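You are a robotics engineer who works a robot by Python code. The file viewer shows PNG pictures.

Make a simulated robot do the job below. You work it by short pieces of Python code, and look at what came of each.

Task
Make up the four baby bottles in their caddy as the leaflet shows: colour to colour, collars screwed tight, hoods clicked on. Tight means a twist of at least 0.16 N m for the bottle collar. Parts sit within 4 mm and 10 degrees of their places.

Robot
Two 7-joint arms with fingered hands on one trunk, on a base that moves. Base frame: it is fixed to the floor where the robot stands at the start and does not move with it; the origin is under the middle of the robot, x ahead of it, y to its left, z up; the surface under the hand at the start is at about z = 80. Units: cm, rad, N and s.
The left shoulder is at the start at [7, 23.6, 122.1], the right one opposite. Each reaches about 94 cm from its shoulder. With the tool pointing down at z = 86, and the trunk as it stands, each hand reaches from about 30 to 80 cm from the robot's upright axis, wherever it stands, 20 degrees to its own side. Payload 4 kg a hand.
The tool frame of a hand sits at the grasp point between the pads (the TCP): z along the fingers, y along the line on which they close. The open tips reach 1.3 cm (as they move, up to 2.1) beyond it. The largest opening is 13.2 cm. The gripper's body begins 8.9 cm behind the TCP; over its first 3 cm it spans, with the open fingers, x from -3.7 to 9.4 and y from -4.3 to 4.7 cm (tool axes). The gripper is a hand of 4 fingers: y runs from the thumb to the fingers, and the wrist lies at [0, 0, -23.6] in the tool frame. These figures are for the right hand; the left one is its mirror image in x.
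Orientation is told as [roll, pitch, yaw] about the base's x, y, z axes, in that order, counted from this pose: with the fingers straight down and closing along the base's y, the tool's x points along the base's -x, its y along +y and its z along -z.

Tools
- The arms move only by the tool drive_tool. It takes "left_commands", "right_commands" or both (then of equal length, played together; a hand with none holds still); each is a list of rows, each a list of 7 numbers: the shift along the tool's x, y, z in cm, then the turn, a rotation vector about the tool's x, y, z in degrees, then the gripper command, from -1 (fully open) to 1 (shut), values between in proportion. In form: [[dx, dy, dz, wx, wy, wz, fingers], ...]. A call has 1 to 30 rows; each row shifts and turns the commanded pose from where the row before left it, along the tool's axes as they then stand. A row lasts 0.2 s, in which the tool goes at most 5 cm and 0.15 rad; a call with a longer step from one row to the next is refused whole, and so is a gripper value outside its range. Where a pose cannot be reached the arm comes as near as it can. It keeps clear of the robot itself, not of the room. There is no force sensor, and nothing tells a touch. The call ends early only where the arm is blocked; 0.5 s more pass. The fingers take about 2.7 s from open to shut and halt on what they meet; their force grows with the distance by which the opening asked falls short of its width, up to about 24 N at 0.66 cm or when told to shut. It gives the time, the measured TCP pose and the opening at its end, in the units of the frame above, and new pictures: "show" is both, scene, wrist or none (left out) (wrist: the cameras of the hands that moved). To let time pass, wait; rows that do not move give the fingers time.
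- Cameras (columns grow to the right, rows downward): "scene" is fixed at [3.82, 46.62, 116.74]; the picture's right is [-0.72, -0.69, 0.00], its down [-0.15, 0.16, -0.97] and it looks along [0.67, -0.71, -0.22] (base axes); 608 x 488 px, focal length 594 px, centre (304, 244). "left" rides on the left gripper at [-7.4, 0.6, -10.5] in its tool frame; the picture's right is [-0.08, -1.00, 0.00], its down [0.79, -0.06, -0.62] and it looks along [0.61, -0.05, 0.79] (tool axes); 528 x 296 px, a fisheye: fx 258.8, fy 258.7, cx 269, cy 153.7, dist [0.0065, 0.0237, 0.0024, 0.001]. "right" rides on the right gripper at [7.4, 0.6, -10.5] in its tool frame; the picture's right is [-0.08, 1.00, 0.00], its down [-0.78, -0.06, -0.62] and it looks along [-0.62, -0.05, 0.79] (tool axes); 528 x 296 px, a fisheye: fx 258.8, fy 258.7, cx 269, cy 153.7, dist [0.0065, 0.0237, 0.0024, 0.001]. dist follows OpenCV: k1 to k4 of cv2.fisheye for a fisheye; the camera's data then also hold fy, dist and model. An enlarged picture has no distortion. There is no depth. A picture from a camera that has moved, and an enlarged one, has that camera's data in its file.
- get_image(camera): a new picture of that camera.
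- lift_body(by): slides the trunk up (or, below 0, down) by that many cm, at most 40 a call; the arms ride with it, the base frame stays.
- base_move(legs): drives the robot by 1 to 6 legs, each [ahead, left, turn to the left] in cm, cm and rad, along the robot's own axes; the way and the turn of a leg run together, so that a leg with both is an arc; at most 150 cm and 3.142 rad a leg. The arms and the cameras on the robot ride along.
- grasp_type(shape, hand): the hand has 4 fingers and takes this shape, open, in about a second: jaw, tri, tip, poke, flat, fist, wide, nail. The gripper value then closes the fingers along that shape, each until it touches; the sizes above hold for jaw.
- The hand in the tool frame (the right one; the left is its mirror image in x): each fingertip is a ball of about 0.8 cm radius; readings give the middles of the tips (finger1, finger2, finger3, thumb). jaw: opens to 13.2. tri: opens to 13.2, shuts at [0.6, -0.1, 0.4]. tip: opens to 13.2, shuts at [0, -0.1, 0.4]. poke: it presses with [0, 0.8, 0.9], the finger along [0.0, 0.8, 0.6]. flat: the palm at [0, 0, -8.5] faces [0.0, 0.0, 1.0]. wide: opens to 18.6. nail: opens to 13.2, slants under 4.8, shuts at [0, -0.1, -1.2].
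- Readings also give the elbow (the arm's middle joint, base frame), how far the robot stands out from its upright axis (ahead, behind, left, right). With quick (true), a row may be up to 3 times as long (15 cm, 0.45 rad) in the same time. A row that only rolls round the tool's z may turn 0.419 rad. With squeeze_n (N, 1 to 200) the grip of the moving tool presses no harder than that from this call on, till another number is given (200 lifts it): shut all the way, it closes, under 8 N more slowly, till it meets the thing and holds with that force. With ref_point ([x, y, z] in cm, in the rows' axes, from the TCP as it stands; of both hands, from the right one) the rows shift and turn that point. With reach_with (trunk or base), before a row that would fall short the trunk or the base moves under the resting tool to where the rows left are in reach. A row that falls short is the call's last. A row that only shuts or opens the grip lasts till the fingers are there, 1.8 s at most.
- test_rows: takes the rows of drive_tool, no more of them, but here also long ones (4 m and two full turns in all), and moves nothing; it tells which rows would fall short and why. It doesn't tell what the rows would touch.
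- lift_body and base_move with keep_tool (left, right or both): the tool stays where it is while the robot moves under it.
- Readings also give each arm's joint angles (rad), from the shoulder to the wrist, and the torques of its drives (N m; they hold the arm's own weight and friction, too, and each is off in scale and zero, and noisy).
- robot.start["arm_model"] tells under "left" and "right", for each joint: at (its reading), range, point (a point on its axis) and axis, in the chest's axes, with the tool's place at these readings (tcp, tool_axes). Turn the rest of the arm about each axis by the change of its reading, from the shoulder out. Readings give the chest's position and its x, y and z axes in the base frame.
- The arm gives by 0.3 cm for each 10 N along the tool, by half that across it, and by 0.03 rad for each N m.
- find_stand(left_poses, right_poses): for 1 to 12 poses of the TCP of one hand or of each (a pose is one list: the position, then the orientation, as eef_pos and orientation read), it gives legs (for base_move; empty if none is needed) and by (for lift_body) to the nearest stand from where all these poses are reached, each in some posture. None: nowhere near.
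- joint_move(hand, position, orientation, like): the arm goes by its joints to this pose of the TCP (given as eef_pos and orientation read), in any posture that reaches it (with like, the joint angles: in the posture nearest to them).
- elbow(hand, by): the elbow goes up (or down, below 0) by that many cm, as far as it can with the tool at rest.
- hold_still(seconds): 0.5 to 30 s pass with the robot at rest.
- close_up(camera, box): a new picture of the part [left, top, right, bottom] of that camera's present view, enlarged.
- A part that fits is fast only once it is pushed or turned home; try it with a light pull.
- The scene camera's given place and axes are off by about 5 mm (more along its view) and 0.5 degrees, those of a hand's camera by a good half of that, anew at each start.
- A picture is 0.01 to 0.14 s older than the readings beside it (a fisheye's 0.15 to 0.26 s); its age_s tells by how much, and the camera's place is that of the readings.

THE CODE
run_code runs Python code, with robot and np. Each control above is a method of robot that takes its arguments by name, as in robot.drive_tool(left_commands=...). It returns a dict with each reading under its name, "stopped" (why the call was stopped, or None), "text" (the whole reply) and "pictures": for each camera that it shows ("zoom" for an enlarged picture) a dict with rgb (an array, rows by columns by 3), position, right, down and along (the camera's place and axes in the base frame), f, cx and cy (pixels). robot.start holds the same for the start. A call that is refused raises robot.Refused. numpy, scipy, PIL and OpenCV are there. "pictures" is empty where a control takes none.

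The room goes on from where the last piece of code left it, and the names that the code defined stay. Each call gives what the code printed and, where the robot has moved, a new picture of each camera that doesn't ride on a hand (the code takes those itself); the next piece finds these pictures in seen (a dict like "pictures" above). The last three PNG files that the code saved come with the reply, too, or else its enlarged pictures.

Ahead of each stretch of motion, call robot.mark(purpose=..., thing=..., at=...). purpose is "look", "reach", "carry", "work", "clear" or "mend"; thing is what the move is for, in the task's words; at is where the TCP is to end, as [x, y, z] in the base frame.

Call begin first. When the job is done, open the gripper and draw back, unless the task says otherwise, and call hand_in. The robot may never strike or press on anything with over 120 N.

Request:
begin()

```text
The code runs in /workdir/runs/start0.
time: 0.0
left_eef_pos: [48.28, -4.71, 110.64]
left_orientation: [0.001, 0.001, 0.0]
left_width: 13.18
left_shape: jaw
left_fingertips: [[-2.26, 7.43, 0.45], [-0.06, 7.48, 0.51], [2.29, 7.43, 0.54], [-0.05, -7.64, 0.37]]
left_joint angles: [2.358, 0.014, -1.981, 1.593, -1.154, 0.775, -1.562]
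left_joint torques: [15.59, 6.38, 6.67, -6.28, -0.17, 0.03, -0.13]
left_elbow: [32.33, 21.39, 145.97]
right_eef_pos: [43.8, -41.13, 103.16]
right_orientation: [0.001, 0.002, 0.0]
right_width: 13.2
right_shape: jaw
right_fingertips: [[2.35, 7.43, 0.48], [-0.01, 7.42, 0.49], [-2.37, 7.45, 0.54], [0.02, -7.55, 0.4]]
right_joint angles: [-0.286, 2.292, 0.204, 2.047, -1.08, 0.524, 0.794]
right_joint torques: [12.73, 10.37, 6.39, -4.11, 0.17, -0.27, 0.06]
right_elbow: [16.63, -49.29, 143.57]
trunk travel left (down, up): [-70.0, 24.0]
robot x, y, heading: [-0.21, -0.13, -0.002]
stands out: [58.3, 28.8, 30.1, 57.9]
chest position: [0.29, -0.2, 122.01]
chest axes: [[1.0, 0.0, -0.0031], [0.0, 1.0, 0.0017], [0.0031, -0.0017, 1.0]]
at 0 s; pictures: scene
```

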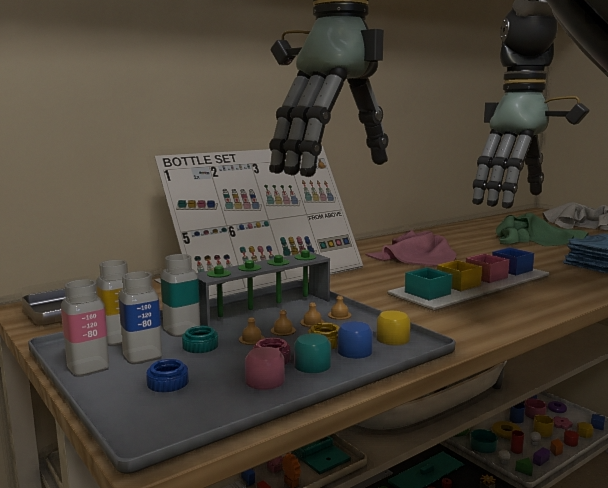

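```python
from PIL import Image
import cv2
def sv(p,name,scale=1):
    im=Image.fromarray(np.asarray(p['rgb']).astype('uint8'))
    if scale!=1: im=im.resize((int(im.width*scale),int(im.height*scale)),Image.LANCZOS)
    im.save(name)
r=robot.close_up(camera='scene',box=[145,135,375,295])
print(r['text']); z=r['pictures']['zoom']; print({k:v for k,v in z.items() if k!='rgb'}, z['rgb'].shape)
sv(z,'a.png')
r=robot.get_image(camera='left'); print(r['text']); pl=r['pictures']['left']; sv(pl,'l.png',2)
r=robot.get_image(camera='right'); pr=r['pictures']['right']; sv(pr,'r.png',2)
print({k:v for k,v in pl.items() if k!='rgb'})
print(robot.start.keys())
```

```text
2.64 times; it has an f, cx and cy of its own
{'position': array([  3.82,  46.62, 116.74]), 'right': array([-0.724 , -0.6898,  0.    ]), 'down': array([-0.1547,  0.1624, -0.9745]), 'along': array([ 0.6723, -0.7055, -0.2243]), 'f': 1569.8, 'cx': 420.3, 'cy': 320.7, 'age_s': 0.127} (488, 608, 3)
taken
{'position': array([ 55.78,  -4.25, 121.  ]), 'right': array([ 7.76e-02, -9.97e-01, -6.00e-04]), 'down': array([-0.7834, -0.0613,  0.6185]), 'along': array([-0.6167, -0.0476, -0.7858]), 'f': 258.8, 'cx': 269.0, 'cy': 153.7, 'fy': 258.7, 'dist': array([0.0065, 0.0237, 0.0024, 0.001 ]), 'model': 'fisheye', 'age_s': 0.217}
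dict_keys(['stopped', 'text', 'time', 'left_eef_pos', 'left_orientation', 'left_width', 'left_shape', 'left_fingertips', 'left_joint angles', 'left_joint torques', 'left_elbow', 'right_eef_pos', 'right_orientation', 'right_width', 'right_shape', 'right_fingertips', 'right_joint angles', 'right_joint torques', 'right_elbow', 'trunk travel left (down, up)', 'robot x, y, heading', 'stands out', 'chest position', 'chest axes', 'pictures', 'arm_model'])
at 0 s; pictures: a.png, l.png, r.png
```

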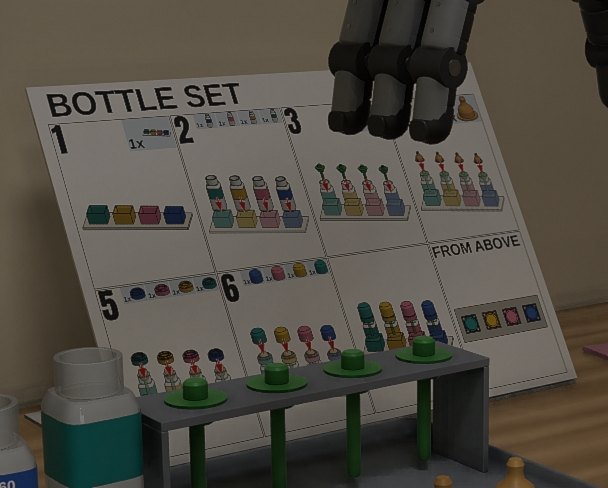

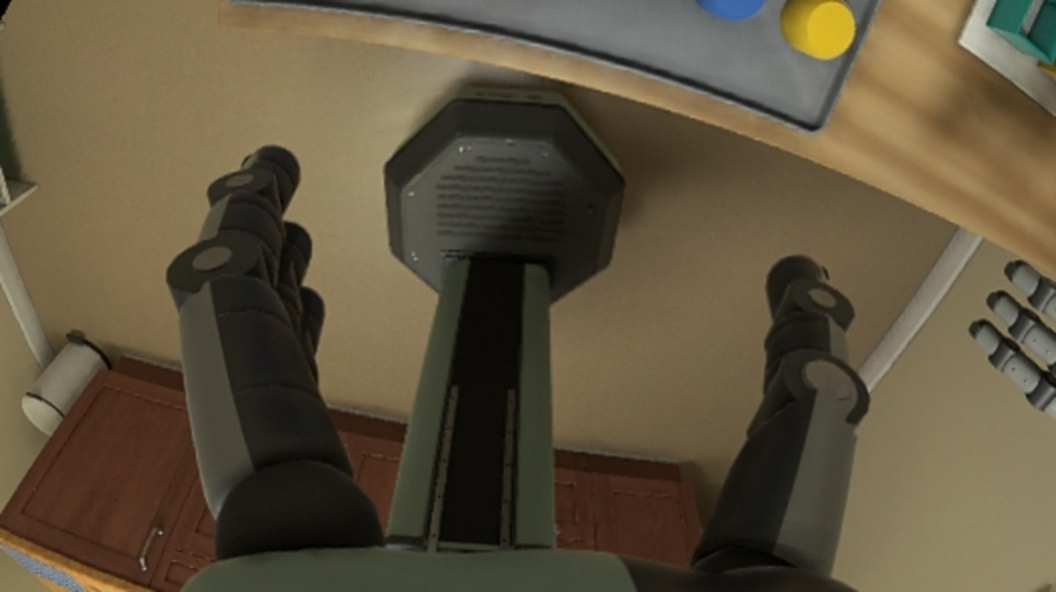

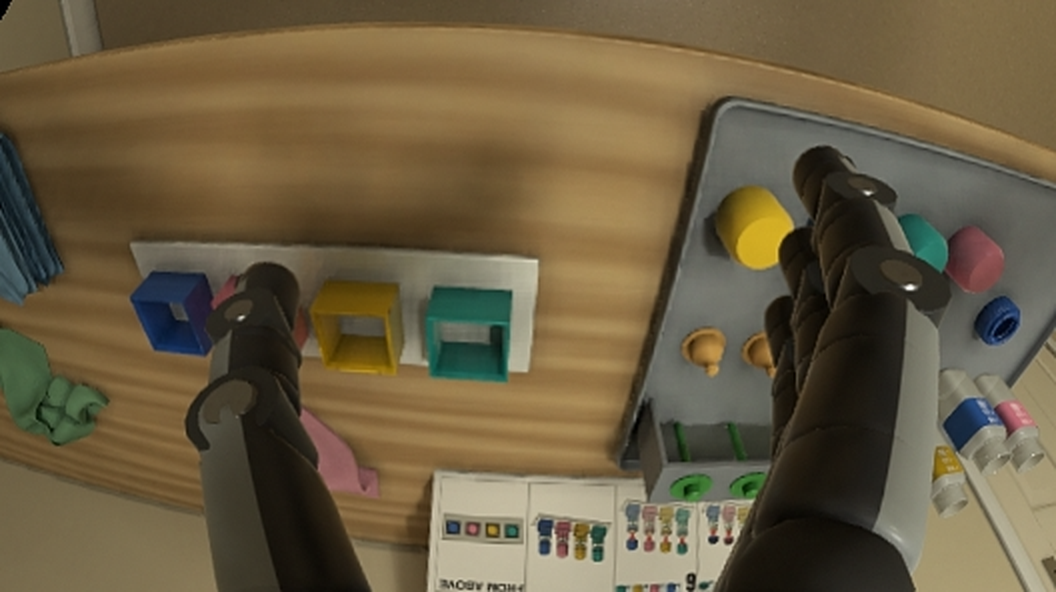

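```python
def bright(a,g=1.8):
    return np.clip(255*(np.asarray(a)/255.)**0.8*g*0.8,0,255).astype('uint8')
def cu(cam,box,name=None,g=1.8):
    r=robot.close_up(camera=cam,box=box); z=r['pictures']['zoom']
    if name:
        im=Image.fromarray(bright(z['rgb'],g)); im=im.resize((int(im.width*1.6),int(im.height*1.6)),Image.LANCZOS); im.save(name)
    return z
cu('scene',[160,160,260,240],'a.png');cu('scene',[250,155,350,235],'b.png');cu('scene',[175,215,275,295],'c.png')
```

```text
at 0 s; pictures: a.png, b.png, c.png
```

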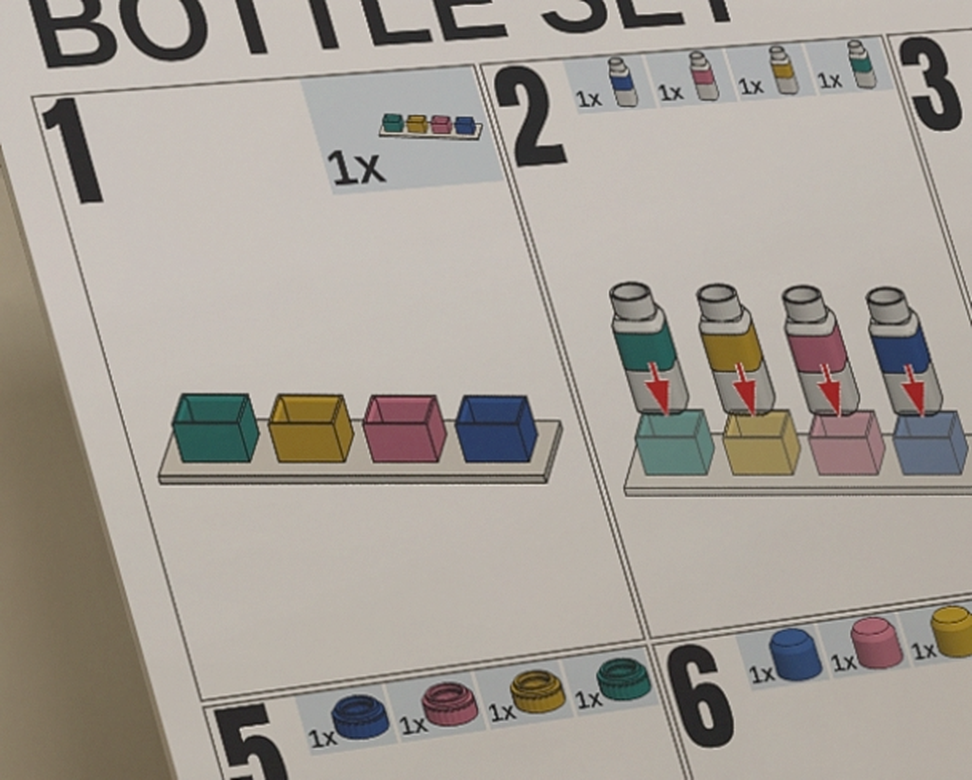

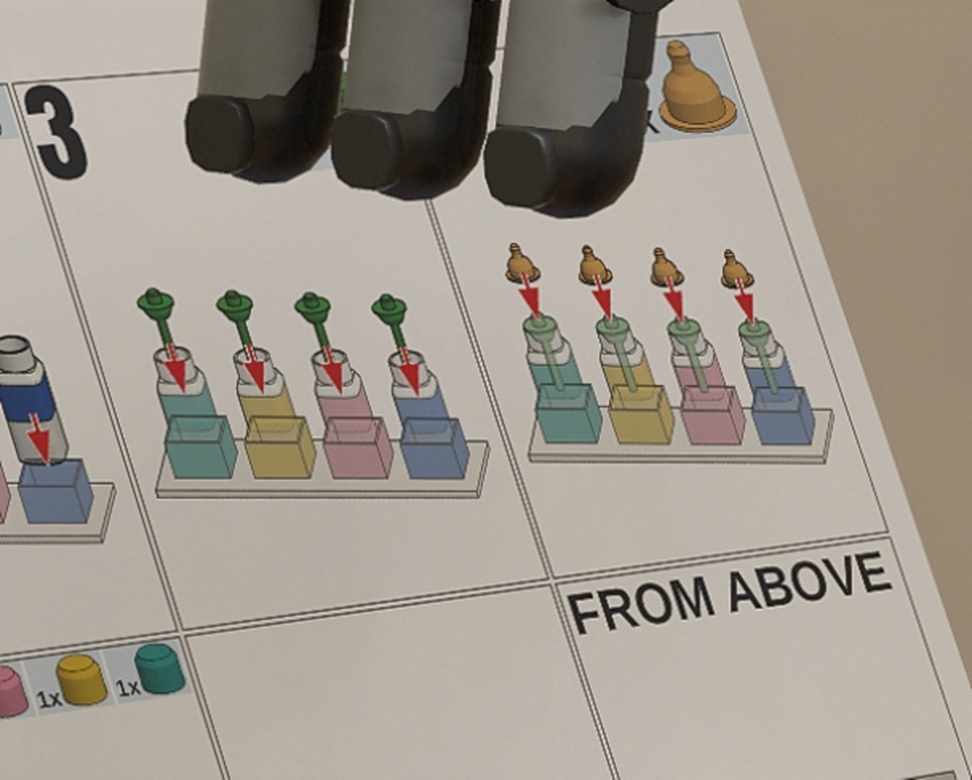

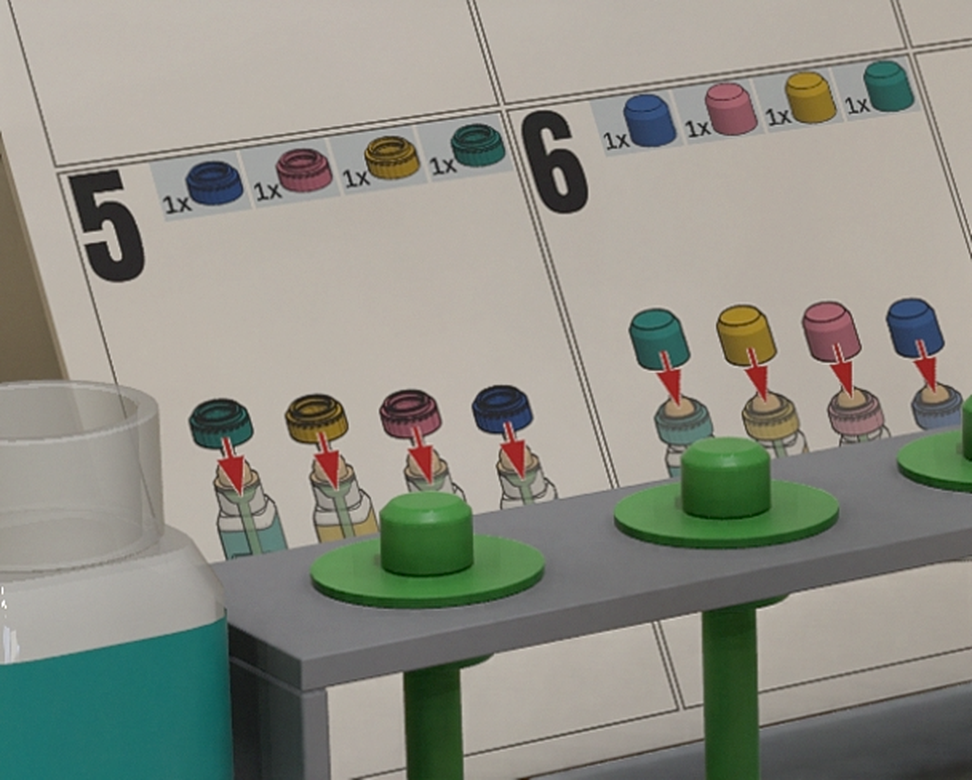

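```python
cu('scene',[268,205,368,285],'a.png');cu('scene',[50,240,230,400],'b.png');cu('scene',[220,280,420,400],'c.png')
```

```text
at 0 s; pictures: a.png, b.png, c.png
```

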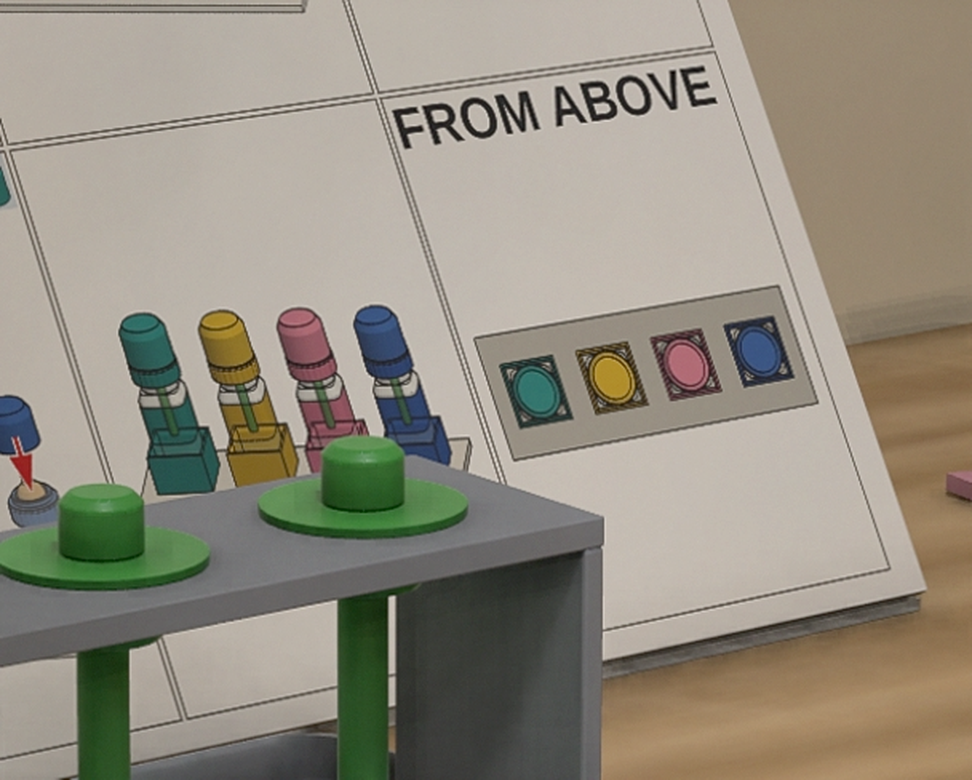

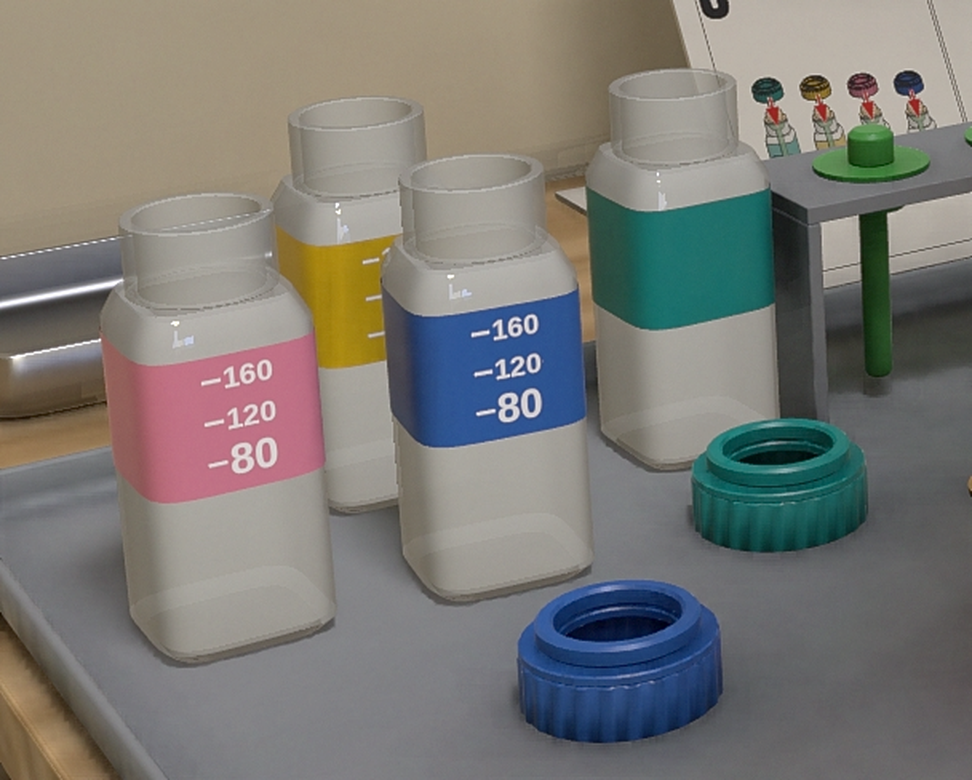

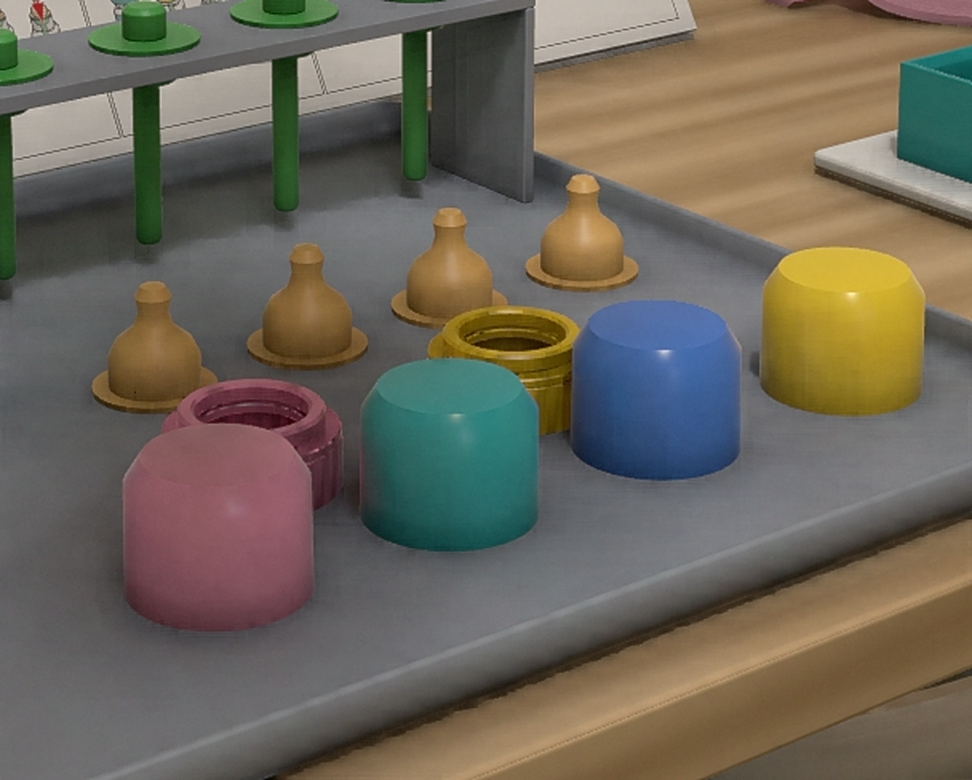

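```python
Z={}
Z['s_caddy']=cu('scene',[385,205,555,341],'a.png')
Z['r_caddy']=cu('right',[55,100,280,226],'b.png',1.3)
Z['r_tray']=cu('right',[300,40,528,270],'c.png',1.3)
for k in Z: print(k,Z[k]['rgb'].shape,{kk:v for kk,v in Z[k].items() if kk!='rgb'})
print({k:v for k,v in pr.items() if k!='rgb'})
print(robot.start['arm_model'])
```

```text
s_caddy (488, 608, 3) {'position': array([  3.82,  46.62, 116.74]), 'right': array([-0.724 , -0.6898,  0.    ]), 'down': array([-0.1547,  0.1624, -0.9745]), 'along': array([ 0.6723, -0.7055, -0.2243]), 'f': 2123.9, 'cx': -289.7, 'cy': 140.3, 'age_s': 0.127}
r_caddy (528, 528, 3) {'position': array([ 36.41, -40.51, 113.84]), 'right': array([7.77e-02, 9.97e-01, 7.00e-04]), 'down': array([ 0.7859, -0.0617,  0.6151]), 'along': array([ 0.6134, -0.0472, -0.7884]), 'f': 464.3, 'cx': 507.5, 'cy': 240.8, 'age_s': 0.216}
r_tray (528, 528, 3) {'position': array([ 36.41, -40.51, 113.84]), 'right': array([7.77e-02, 9.97e-01, 7.00e-04]), 'down': array([ 0.7859, -0.0617,  0.6151]), 'along': array([ 0.6134, -0.0472, -0.7884]), 'f': 355.9, 'cx': -43.0, 'cy': 260.4, 'age_s': 0.216}
{'position': array([ 36.41, -40.51, 113.84]), 'right': array([7.77e-02, 9.97e-01, 7.00e-04]), 'down': array([ 0.7859, -0.0617,  0.6151]), 'along': array([ 0.6134, -0.0472, -0.7884]), 'f': 258.8, 'cx': 269.0, 'cy': 153.7, 'fy': 258.7, 'dist': array([0.0065, 0.0237, 0.0024, 0.001 ]), 'model': 'fisheye', 'age_s': 0.216}
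{'left': {'at': [2.35707, 0.01484, -1.98077, 1.59401, -1.15366, 0.77528, -1.5612], 'range': [[-1.15192, 2.96706], [-0.40143, 2.56563], [-2.56563, 2.56563], [0.03491, 2.51327], [-1.46608, 1.46608], [-2.00713, 2.00713], [-3.00197, 3.00197]], 'point': [[6.63, 16.43, 0.02], [6.63, 23.76, 0.01], [13.97, 23.92, 7.41], [32.01, 21.43, 23.82], [41.97, -4.29, 18.02], [47.49, -4.36, 12.44], [47.52, -4.37, 6.94]], 'axis': [[0.0, -1.0, 0.0017], [-0.7099, 0.0012, 0.7043], [-0.7042, -0.016, -0.7098], [0.6469, 0.3975, -0.6508], [-0.7108, 0.0052, -0.7034], [0.0096, 1.0, -0.0022], [-0.005, 0.0023, 1.0]], 'slides': [False, False, False, False, False, False, False], 'tcp': [47.61, -4.41, -11.2], 'tool_axes': [[-1.0, 0.0, -0.005], [0.0, 1.0, -0.0023], [0.005, -0.0023, -1.0]]}, 'right': {'at': [-0.28641, 2.29092, 0.20385, 2.04692, -1.08071, 0.52447, 0.79325], 'range': [[-1.15192, 2.96706], [-0.40143, 2.56563], [-2.56563, 2.56563], [0.03491, 2.51327], [-1.46608, 1.46608], [-2.00713, 2.00713], [-3.00197, 3.00197]], 'point': [[6.63, -16.02, 0.08], [6.63, -23.34, 0.09], [8.55, -31.17, 6.7], [16.12, -49.0, 21.72], [40.15, -37.95, 11.98], [42.99, -40.72, 5.2], [43.01, -40.73, -0.3]], 'axis': [[0.0, -1.0, 0.0017], [-0.9601, 0.0005, 0.2796], [0.1844, -0.7507, 0.6344], [0.0115, 0.647, 0.7624], [0.6143, -0.6061, 0.5052], [0.7015, 0.7127, 0.0021], [0.0052, -0.0022, -1.0]], 'slides': [False, False, False, False, False, False, False], 'tcp': [43.11, -40.77, -18.43], 'tool_axes': [[-1.0, 0.0, -0.0052], [0.0, 1.0, -0.0022], [0.0052, -0.0022, -1.0]]}}
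at 0 s; pictures: a.png, b.png, c.png
```

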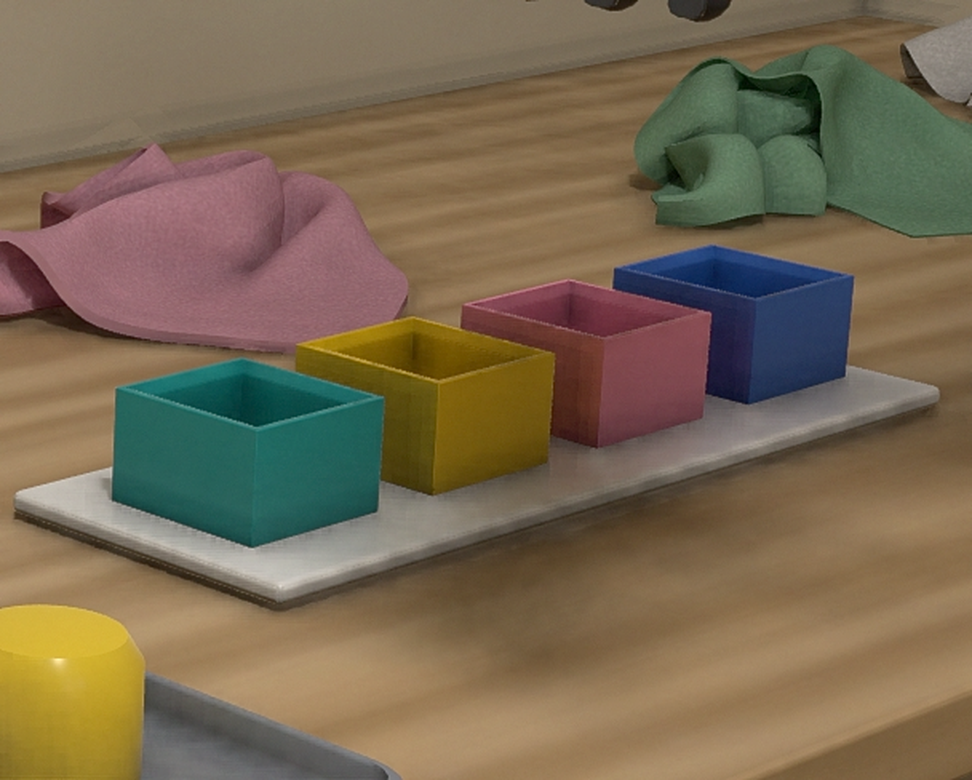

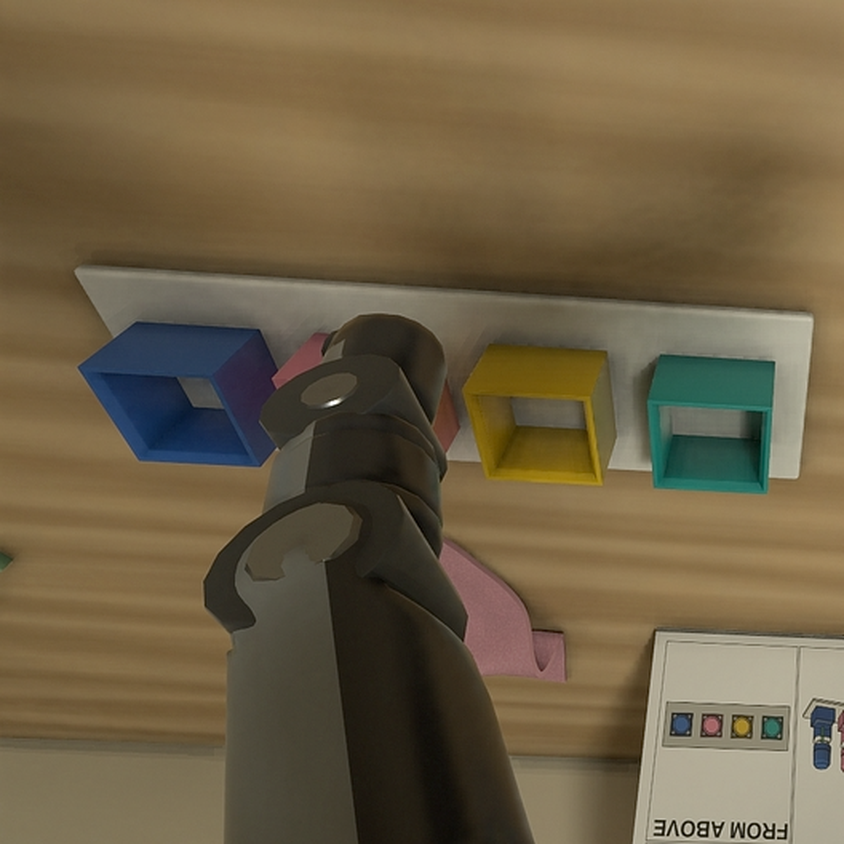

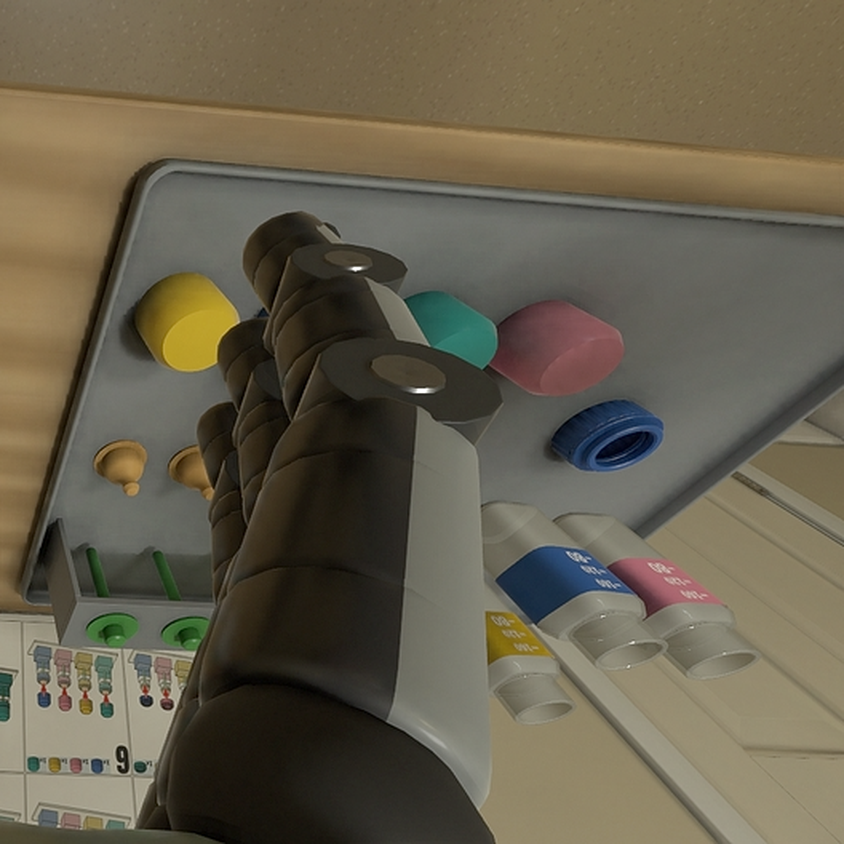

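```python
from scipy.spatial.transform import Rotation as Rot
from scipy.optimize import least_squares
np.set_printoptions(precision=2,suppress=True,linewidth=150)
def ray(c,u,v):
    if c.get('model')=='fisheye':
        x=(u-c['cx'])/c['f']; y=(v-c['cy'])/c['fy']; td=np.hypot(x,y); th=td; k=c['dist']
        for _ in range(20): th=td/(1+k[0]*th**2+k[1]*th**4+k[2]*th**6+k[3]*th**8)
        s=np.sin(th)/max(td,1e-9); d=x*s*c['right']+y*s*c['down']+np.cos(th)*c['along']
    else:
        d=(u-c['cx'])/c['f']*c['right']+(v-c['cy'])/c['f']*c['down']+c['along']
    return np.array(c['position'],float),d/np.linalg.norm(d)
def proj(c,P):
    P=np.atleast_2d(P)-c['position']; x=P@c['right']; y=P@c['down']; z=P@c['along']
    if c.get('model')=='fisheye':
        r=np.hypot(x,y); th=np.arctan2(r,z); k=c['dist']; td=th*(1+k[0]*th**2+k[1]*th**4+k[2]*th**6+k[3]*th**8)
        return np.stack([c['cx']+c['f']*td*x/r,c['cy']+c['fy']*td*y/r],1)
    return np.stack([c['cx']+c['f']*x/z,c['cy']+c['f']*y/z],1)
S=1.5987
def rs(c,u,v,s=S): return ray(c,(u+.5)/s-.5,(v+.5)/s-.5)
def onz(r,z):
    o,d=r; return o+d*(z-o[2])/d[2]
def tri(*rays):
    A=np.zeros((3,3));b=np.zeros(3)
    for o,d in rays:
        M=np.eye(3)-np.outer(d,d);A+=M;b+=M@o
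    p=np.linalg.solve(A,b); e=[np.linalg.norm(np.cross(p-o,d)) for o,d in rays]
    return p,np.round(e,2)
sc,rc=Z['s_caddy'],Z['r_caddy']
# rim corners: (scene),(right)
pairs={'teal near-left':((256,429),(773,408)),'teal near-right':((383,396),(648,401)),'teal far-left':((116,388),(768,492)),'teal far-right':((243,359),(654,487)),
'yel NL':((438,381),(590,396)),'yel NR':((554,352),(464,389)),'yel FL':((296,344),(603,485)),'yel FR':((413,317),(487,479)),
'blue NL':((754,298),(216,374)),'blue NR':((853,275),(79,368)),'blue FL':((614,268),(261,466)),'blue FR':((713,245),(139,461)),
'plate NL':((282,590),(813,314)),'plate NR':((940,390),(75,268)),'plate FL':((14,496),(799,477))}
for k,(a,b) in pairs.items(): print(k,*tri(rs(sc,*a),rs(rc,*b)))
```

```text
teal near-left [ 58.91 -44.15  86.3 ] [0.14 0.14]
teal near-right [ 57.84 -50.01  86.42] [0.2 0.2]
teal far-left [ 64.74 -45.03  86.29] [0.06 0.06]
teal far-right [ 63.67 -50.94  86.39] [0.15 0.15]
yel NL [ 57.3  -52.65  86.48] [0.18 0.18]
yel NR [ 56.2  -58.34  86.62] [0.29 0.29]
yel FL [ 63.18 -53.5   86.51] [0.16 0.16]
yel FR [ 62.03 -59.26  86.65] [0.25 0.25]
blue NL [ 54.15 -69.07  86.91] [0.41 0.41]
blue NR [ 53.28 -75.2   86.82] [0.54 0.54]
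blue FL [ 59.91 -70.05  86.91] [0.34 0.34]
blue FR [ 58.88 -75.8   87.  ] [0.47 0.47]
plate NL [ 56.44 -42.03  82.03] [0.15 0.15]
plate NR [ 50.41 -76.94  82.54] [0.57 0.57]
plate FL [ 67.78 -43.71  82.21] [0.09 0.09]
at 0 s; pictures: none, as the robot has not moved
```

```python
Z['s_b']=cu('scene',[55,245,215,385],'a.png')
Z['s_v']=cu('scene',[195,240,365,376],'b.png')
Z['s_h']=cu('scene',[235,285,420,410],'c.png')
Z['l_h']=cu('left',[330,0,450,70])
```

```text
at 0 s; pictures: a.png, b.png, c.png
```

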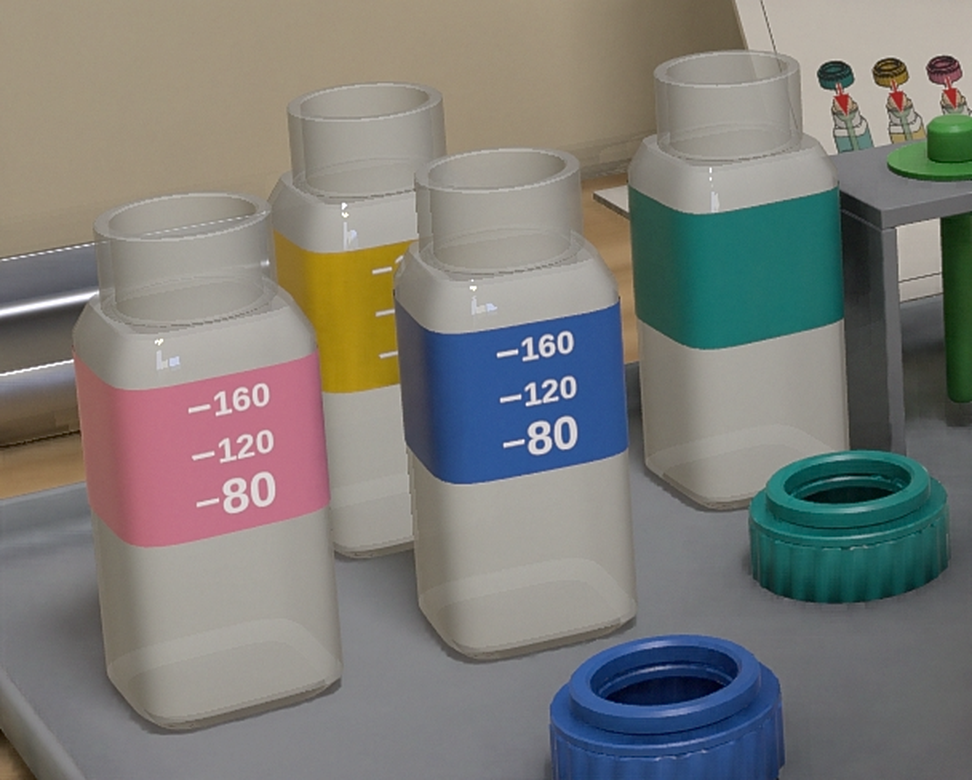

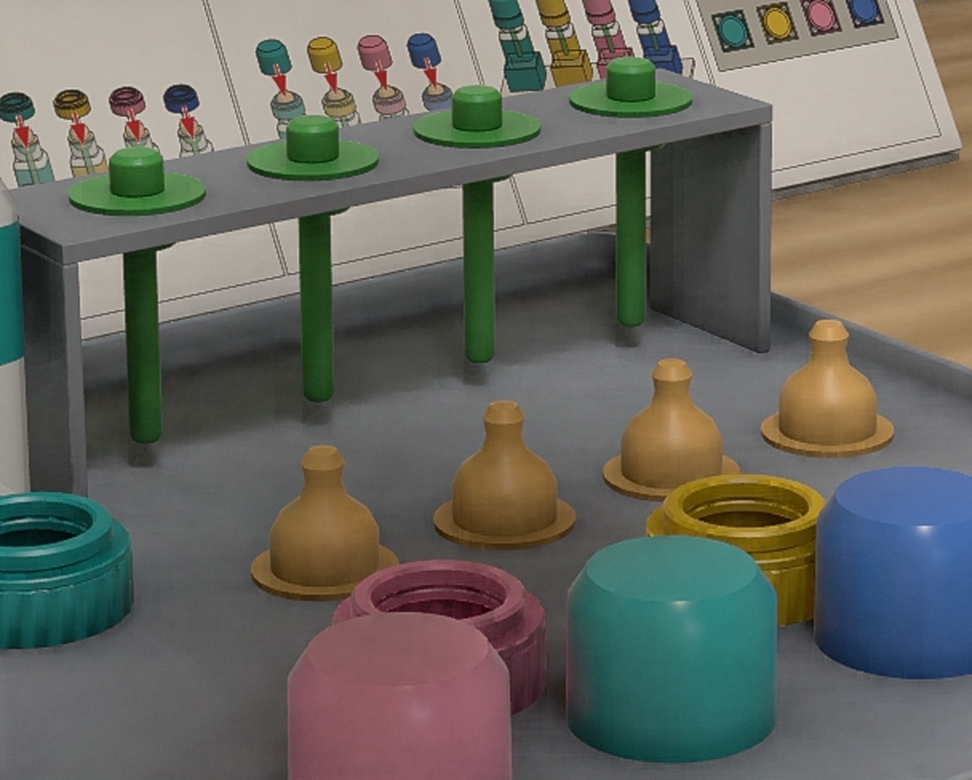

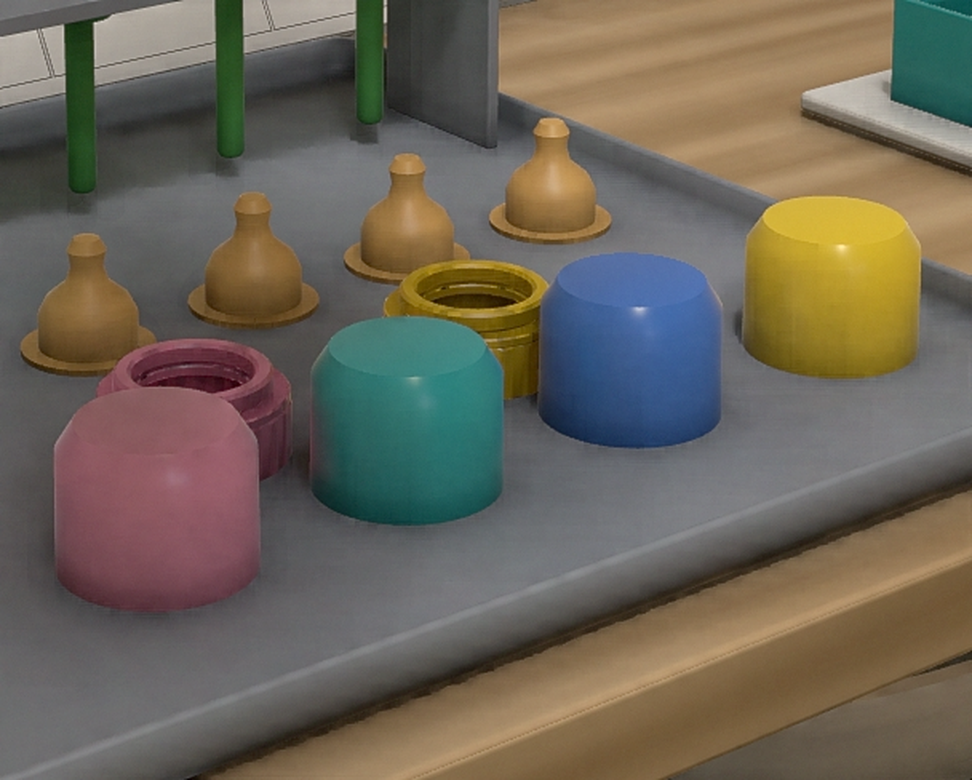

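```python
sb,svv,sh,rt=Z['s_b'],Z['s_v'],Z['s_h'],Z['r_tray']
sv(Z['l_h'],'a.png',1.6)
P={'pink mouth':(rs(sb,182,216),rs(rt,723,663)),'blue mouth':(rs(sb,497,169),rs(rt,631,654)),'yel mouth':(rs(sb,365,101),rs(rt,545,711)),
'blue collar':(rs(sb,666,671),rs(rt,621,445)),'yel hood':(rs(sh,833,220),rs(rt,197,343)),'pink hood':(rs(sh,156,420),rs(rt,578,366)),
'teat4':(rs(svv,828,324),rs(rt,132,490)),'vent4':(rs(svv,631,63),rs(rt,115,637)),'rack corner':(rs(svv,771,105),rs(rt,77,597))}
for k,v in P.items(): print(k,*tri(*v))
```

```text
pink mouth [78.7  11.72 93.32] [0.22 0.22]
blue mouth [76.76  4.3  93.38] [0.18 0.18]
yel mouth [85.07  3.34 93.41] [0.24 0.24]
blue collar [66.8   6.43 83.41] [0.27 0.27]
yel hood [ 54.36 -26.53  85.23] [0.11 0.11]
pink hood [58.2  -2.96 84.93] [0.09 0.09]
teat4 [ 66.75 -28.41  84.93] [0.05 0.05]
vent4 [ 76.25 -29.92  90.95] [0.3 0.3]
rack corner [ 72.77 -32.74  89.7 ] [0.26 0.26]
at 0 s; pictures: a.png
```

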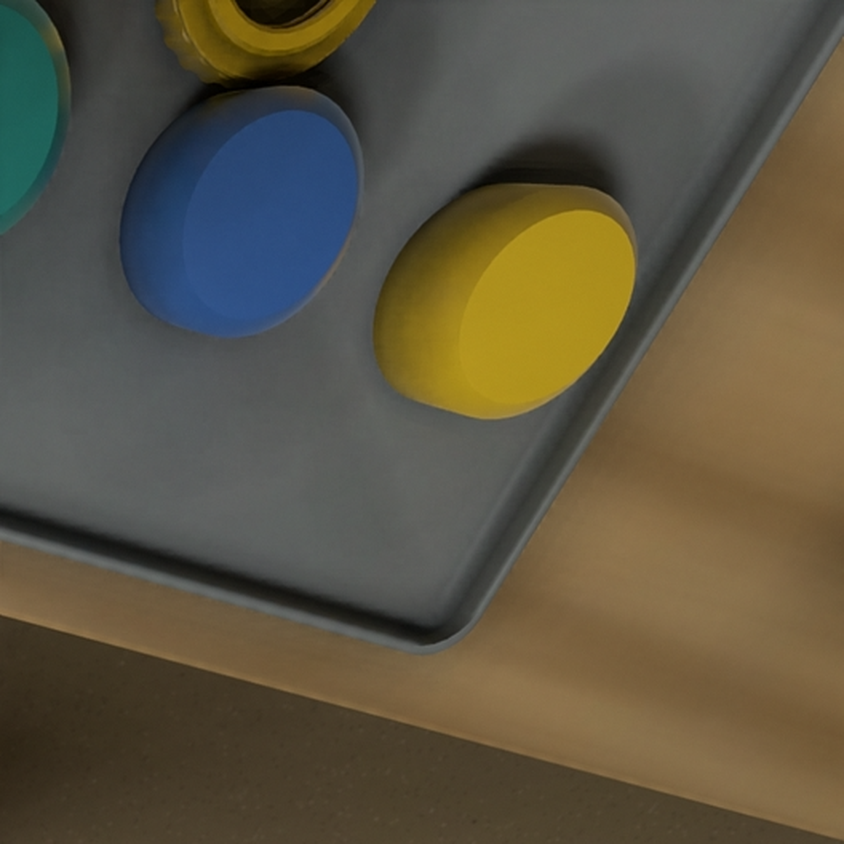

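```python
for uv in [(222,25),(500,68),(800,150),(1056,262)]: print('L',onz(rs(pl,*uv,s=2),80))
for uv in [(0,72),(450,22),(750,58),(1056,140)]: print('R',onz(rs(pr,*uv,s=2),80))
rough={}
for k,c,uv,zz in [('teal b',sb,(727,67),93.35),('teal c',sb,(850,478),83.4),('pink c',svv,(438,592),83.4),('yel c',svv,(742,501),83.45),('teal h',sh,(407,347),85),('blue h',sh,(631,279),85.1),
 ('t1',svv,(321,450),84.8),('t2',svv,(502,405),84.85),('t3',svv,(671,363),84.9),('v1',svv,(136,156),90.85),('v2',svv,(312,122),90.9),('v3',svv,(476,92),90.9)]:
    rough[k]=onz(rs(c,*uv),zz); print(k,rough[k])
poses=[[78.7,11.7,91,0,0,-.17],[85,3.3,91,0,0,-.17],[85,3.3,104,0,0,-.17],[56,-72,92,0,0,-.17],[56,-72,106,0,0,-.17],[67,6.4,82,0,0,-.17],[54,-26,83,0,0,-.17],[76,-30,100,0,0,-.17]]
print(robot.find_stand(right_poses=poses)['text'])
print(robot.find_stand(left_poses=poses)['text'])
```

```text
L [51.37 21.79 80.  ]
L [47.11 -1.89 80.  ]
L [ 43.35 -28.65  80.  ]
L [ 36.82 -75.25  80.  ]
R [ 33.19 -87.1   80.  ]
R [ 39.63 -46.3   80.  ]
R [ 42.81 -26.87  80.  ]
R [46.99  6.25 80.  ]
teal b [82.14 -6.32 93.35]
teal c [74.41 -4.42 83.4 ]
pink c [62.89 -8.55 83.4 ]
yel c [ 61.47 -18.54  83.45]
teal h [ 56.96 -10.85  85.  ]
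blue h [ 55.64 -18.73  85.1 ]
t1 [ 69.96 -10.88  84.8 ]
t2 [ 68.92 -16.74  84.85]
t3 [ 67.88 -22.61  84.9 ]
v1 [ 79.92 -12.67  90.85]
v2 [ 79.02 -18.68  90.9 ]
v3 [ 78.12 -24.67  90.9 ]
legs: [[22.5, 0.0, 0.0], [0.0, 0.0, 0.262]]
by: 10.0
legs: [[30.0, -45.0, 0.0], [0.0, 0.0, -0.262]]
by: 10.0
at 0 s; pictures: scene
```

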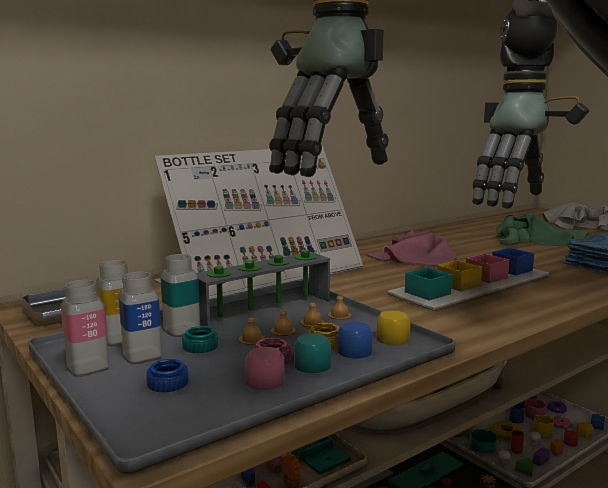

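```python
AM=robot.start['arm_model']
def fk(hand,q,full=False):
    m=AM[hand]; R=np.eye(3); t=np.zeros(3); pts=[];axs=[]
    for i in range(7):
        a=np.array(m['axis'][i]);a=a/np.linalg.norm(a); p=np.array(m['point'][i])
        pts.append(R@p+t);axs.append(R@a)
        Ri=Rot.from_rotvec(a*(q[i]-m['at'][i])).as_matrix()
        t=t+R@(p-Ri@p); R=R@Ri
    P=R@np.array(m['tcp'])+t; T=R@np.array(m['tool_axes']).T
    return (P,T,np.array(pts),np.array(axs)) if full else (P,T)
R0=np.diag([-1.,1,-1])
def Rof(o): return Rot.from_euler('xyz',o).as_matrix()@R0
def oof(R): return Rot.from_matrix(R@R0.T).as_euler('xyz')
def Rz(a): return Rot.from_euler('z',a).as_matrix()
def ik(hand,P,T,q0,margin=0.05,it=60):
    rg=np.array(AM[hand]['range']); q=np.array(q0,float)
    for _ in range(it):
        p,t,pts,axs=fk(hand,q,True)
        e=np.r_[(P-p)/30,Rot.from_matrix(T@t.T).as_rotvec()]
        if np.linalg.norm(e)<2e-4: break
        J=np.r_[np.cross(axs,p-pts).T/30,axs.T]
        free=np.ones(7,bool)
        for k in range(3):
            Jf=J*free; dq=Jf.T@np.linalg.solve(Jf@Jf.T+1e-3*np.eye(6),e)
            bad=((q<=rg[:,0]+margin+1e-6)&(dq<0))|((q>=rg[:,1]-margin-1e-6)&(dq>0))
            if not bad.any():break
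            free&=~bad
        dq*=min(1,0.4/max(abs(dq).max(),1e-9)); q=np.clip(q+dq,rg[:,0]+margin,rg[:,1]-margin)
    return q,np.linalg.norm(e)*30
q0=np.array(robot.start['right_joint angles'])
p,t,pts,axs=fk('right',q0,True); print(pts, np.linalg.norm(pts[3]-pts[1]),np.linalg.norm(pts[5]-pts[3]))
def chk(bx,by,h,dz,pl_,verbose=True):
    out=[]
    for P in pl_:
        Pc=Rz(-h)@(np.array(P[:3])-[bx,by,122+dz]); T=Rz(-h)@Rof(P[3:])
        q,e=ik('right',Pc,T,q0); out.append(e)
        if verbose: print(P,'err %.2f'%e,q)
    return out
for st in [(14,0,.3,10),(14,0,.6,5),(13,-6,.6,0)]:
    print(st); chk(*st,poses)
```

```text
[[  6.63 -16.02   0.08]
 [  6.63 -23.34   0.09]
 [  8.55 -31.16   6.71]
 [ 16.12 -48.97  21.75]
 [ 40.15 -37.92  12.01]
 [ 43.   -40.69   5.24]
 [ 43.02 -40.71  -0.26]] 34.87624685890845 32.615045924368346
(14, 0, 0.3, 10)
[78.7, 11.7, 91, 0, 0, -0.17] err 17.33 [-1.1   2.52  0.74  1.84 -0.65  0.15  1.65]
[85, 3.3, 91, 0, 0, -0.17] err 14.52 [-1.1   2.52  0.65  1.69 -0.64  0.23  1.53]
[85, 3.3, 104, 0, 0, -0.17] err 10.23 [-1.1   2.52  0.93  1.58 -0.98  0.32  1.45]
[56, -72, 92, 0, 0, -0.17] err 0.00 [ 0.26  1.79 -1.16  1.12 -0.81  0.55  0.08]
[56, -72, 106, 0, 0, -0.17] err 0.00 [ 0.3   2.01 -1.    1.17 -1.1   0.64 -0.05]
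[67, 6.4, 82, 0, 0, -0.17] err 16.38 [-1.1   2.52  0.55  2.04 -0.51  0.01  1.71]
[54, -26, 83, 0, 0, -0.17] err 0.04 [-1.1   2.35  0.01  2.21 -0.35 -0.27  1.41]
[76, -30, 100, 0, 0, -0.17] err 0.00 [-0.8   2.27  0.28  1.67 -0.88  0.4   1.1 ]
(14, 0, 0.6, 5)
[78.7, 11.7, 91, 0, 0, -0.17] err 4.00 [-1.1   2.52  0.67  1.65 -0.85  0.31  1.75]
[85, 3.3, 91, 0, 0, -0.17] err 1.47 [-1.1   2.52  0.5   1.45 -0.79  0.45  1.58]
[85, 3.3, 104, 0, 0, -0.17] err 0.00 [-0.96  2.52  0.67  1.36 -1.16  0.58  1.4 ]
[56, -72, 92, 0, 0, -0.17] err 0.00 [ 0.87  2.08 -1.97  1.09 -0.71  0.71  0.04]
[56, -72, 106, 0, 0, -0.17] err 0.00 [ 0.75  2.2  -1.58  0.99 -1.21  0.76 -0.31]
[67, 6.4, 82, 0, 0, -0.17] err 4.09 [-1.1   2.52  0.45  1.99 -0.61  0.04  1.94]
[54, -26, 83, 0, 0, -0.17] err 0.00 [ 0.21  1.92 -1.16  2.4  -0.63 -0.33  1.17]
[76, -30, 100, 0, 0, -0.17] err 0.00 [ 0.24  1.93 -0.49  1.81 -1.27  0.29  0.92]
(13, -6, 0.6, 0)
[78.7, 11.7, 91, 0, 0, -0.17] err 6.39 [-1.1   2.52  0.84  1.6  -0.97  0.33  1.74]
[85, 3.3, 91, 0, 0, -0.17] err 3.42 [-1.1   2.52  0.7   1.41 -0.97  0.44  1.54]
[85, 3.3, 104, 0, 0, -0.17] err 2.56 [-1.1   2.52  1.05  1.21 -1.42  0.43  1.3 ]
[56, -72, 92, 0, 0, -0.17] err 0.00 [ 0.79  2.26 -1.7   1.39 -0.87  0.58  0.09]
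[56, -72, 106, 0, 0, -0.17] err 0.00 [ 0.77  2.35 -1.35  1.24 -1.38  0.63 -0.21]
[67, 6.4, 82, 0, 0, -0.17] err 4.69 [-1.1   2.52  0.65  1.94 -0.77  0.13  1.97]
[54, -26, 83, 0, 0, -0.17] err 1.02 [ 1.86  1.81 -2.18  2.46 -1.42 -0.28  1.42]
[76, -30, 100, 0, 0, -0.17] err 0.00 [-0.03  2.04 -0.15  1.84 -1.26  0.41  1.07]
at 0 s; pictures: none, as the robot has not moved
```

```python
rng=np.random.default_rng(0)
def sols(hand,Pc,T,n=25,margin=0.05):
    rg=np.array(AM[hand]['range']); out=[]
    for i in range(n):
        q,e=ik(hand,Pc,T,rng.uniform(rg[:,0],rg[:,1])*[1,1,1,1,.7,.7,.3],margin=margin,it=40)
        if e<0.05:
            m=np.minimum(q-rg[:,0],rg[:,1]-q); out.append((q,fk(hand,q,True)[2][3],m[:6].min()))
    return out
for st in [(14,0,0,0),(14,0,.3,5),(14,0,.6,5)]:
    print(st); bx,by,h,dz=st
    for P in [poses[i] for i in (0,1,2,3,4,5,6)]:
        Pc=Rz(-h)@(np.array(P[:3])-[bx,by,122+dz]); T=Rz(-h)@Rof(P[3:])
        s=sols('right',Pc,T); s.sort(key=lambda a:-a[2])
        print(P[:3],len(s))
        for a in s[:2]: print('    ',a[0],a[1],round(a[2],2))
```

```text
(14, 0, 0, 0)
[78.7, 11.7, 91] 0
[85, 3.3, 91] 0
[85, 3.3, 104] 1
     [ 1.5  -0.35  0.1   0.27 -0.52 -1.81 -0.54] [ 39.48 -11.66   1.1 ] 0.05
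[56, -72, 92] 22
     [2.01 0.6  2.09 1.12 0.99 0.65 1.49] [ 31.79 -45.23  10.29] 0.48
     [2.   0.6  2.08 1.12 1.   0.64 1.5 ] [ 31.87 -45.21  10.15] 0.47
[56, -72, 106] 16
     [-0.51  2.29 -0.26  1.09 -1.04  0.93  0.06] [ 20.02 -50.    18.15] 0.28
     [-0.5   2.3  -0.29  1.11 -0.99  0.95  0.1 ] [ 20.05 -49.73  18.53] 0.26
[67, 6.4, 82] 4
     [ 1.69 -0.11 -2.08  1.28 -1.1   0.26  1.58] [ 40.81 -16.91   2.74] 0.29
     [ 1.71 -0.12 -2.12  1.29 -1.06  0.29  1.61] [ 40.69 -16.6    3.42] 0.28
[54, -26, 83] 15
     [ 1.78  0.93 -2.13  2.18 -1.18 -0.11  1.36] [ 29.33 -49.62   3.41] 0.29
     [ 1.76  0.94 -2.1   2.18 -1.2  -0.11  1.36] [ 29.21 -49.77   2.94] 0.27
(14, 0, 0.3, 5)
[78.7, 11.7, 91] 11
     [ 1.7   0.05 -2.14  0.94 -1.18  0.43  1.41] [ 41.37 -22.51   3.14] 0.29
     [ 1.59  0.08 -1.84  0.82 -1.38  0.2   1.24] [ 41.51 -22.92  -0.11] 0.08
[85, 3.3, 91] 15
     [ 1.72  0.13 -2.32  0.84 -1.09  0.59  1.27] [ 41.29 -25.56   3.28] 0.24
     [ 1.65  0.14 -2.12  0.72 -1.26  0.45  1.1 ] [ 41.42 -25.54   1.17] 0.21
[85, 3.3, 104] 3
     [ 1.91  0.12 -2.26  0.8  -1.33  0.69  1.12] [ 40.09 -25.03   9.81] 0.13
     [ 1.87  0.12 -2.17  0.74 -1.42  0.61  1.05] [ 40.38 -24.9    8.77] 0.05
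[56, -72, 92] 18
     [ 0.08  1.94 -1.1   1.22 -0.68  0.66  0.2 ] [  7.23 -56.72  10.17] 0.63
     [-0.33  2.06 -1.12  1.29 -0.11  0.74  0.6 ] [ 12.32 -55.33  12.76] 0.51
[56, -72, 106] 15
     [ 0.11  2.16 -1.    1.23 -0.92  0.82  0.07] [  6.37 -53.72  17.22] 0.41
     [ 0.22  2.09 -0.93  1.15 -1.15  0.72 -0.09] [  5.21 -54.8   15.08] 0.32
[67, 6.4, 82] 6
     [ 1.49  0.36 -1.9   1.51 -1.21 -0.05  1.63] [ 40.03 -32.71  -3.53] 0.25
     [ 1.44  0.37 -1.82  1.5  -1.27 -0.1   1.6 ] [ 39.75 -33.07  -4.89] 0.2
[54, -26, 83] 17
     [ 1.49  1.42 -2.    2.28 -1.18 -0.33  1.26] [ 14.57 -57.25  -1.77] 0.23
     [ 1.51  1.42 -2.03  2.28 -1.17 -0.33  1.27] [ 14.63 -57.24  -1.67] 0.23
(14, 0, 0.6, 5)
[78.7, 11.7, 91] 7
     [ 1.83  0.56 -2.22  1.42 -1.1   0.3   1.62] [ 36.77 -39.76   6.29] 0.35
     [ 1.68  0.62 -1.94  1.37 -1.29  0.16  1.52] [ 36.51 -41.17   2.49] 0.17
[85, 3.3, 91] 11
     [ 1.81  0.71 -2.22  1.29 -1.15  0.31  1.35] [ 34.24 -44.06   5.06] 0.32
     [ 1.81 -0.18  2.2   1.31  1.06  0.37  2.76] [ 40.67 -19.48   6.65] 0.22
[85, 3.3, 104] 13
     [ 2.14 -0.14  2.34  1.41  0.99  0.66  2.67] [ 37.01 -20.66  17.01] 0.23
     [ 2.02 -0.21  2.11  1.34  1.25  0.52  2.81] [ 38.47 -18.8   13.59] 0.19
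[56, -72, 92] 15
     [ 0.6   2.06 -2.02  1.17 -0.28  0.79  0.36] [ -2.34 -55.31  10.77] 0.5
     [ 0.84  2.08 -1.97  1.1  -0.66  0.73  0.08] [ -4.99 -55.02   8.91] 0.48
[56, -72, 106] 1
     [ 0.89  2.16 -1.5   0.87 -1.42  0.6  -0.46] [ -6.3  -53.88  10.88] 0.05
[67, 6.4, 82] 4
     [ 1.37  0.82 -1.74  1.8  -1.29 -0.2   1.73] [ 31.91 -46.71  -5.51] 0.17
     [ 1.34  0.83 -1.69  1.8  -1.32 -0.22  1.72] [ 31.7  -46.77  -6.15] 0.15
[54, -26, 83] 13
     [ 1.68  2.01 -2.2   2.38 -1.22 -0.41  1.08] [ -5.48 -55.9   -3.04] 0.14
     [ 1.64  2.   -2.18  2.38 -1.2  -0.4   1.08] [ -5.23 -56.03  -2.56] 0.14
at 0 s; pictures: none, as the robot has not moved
```

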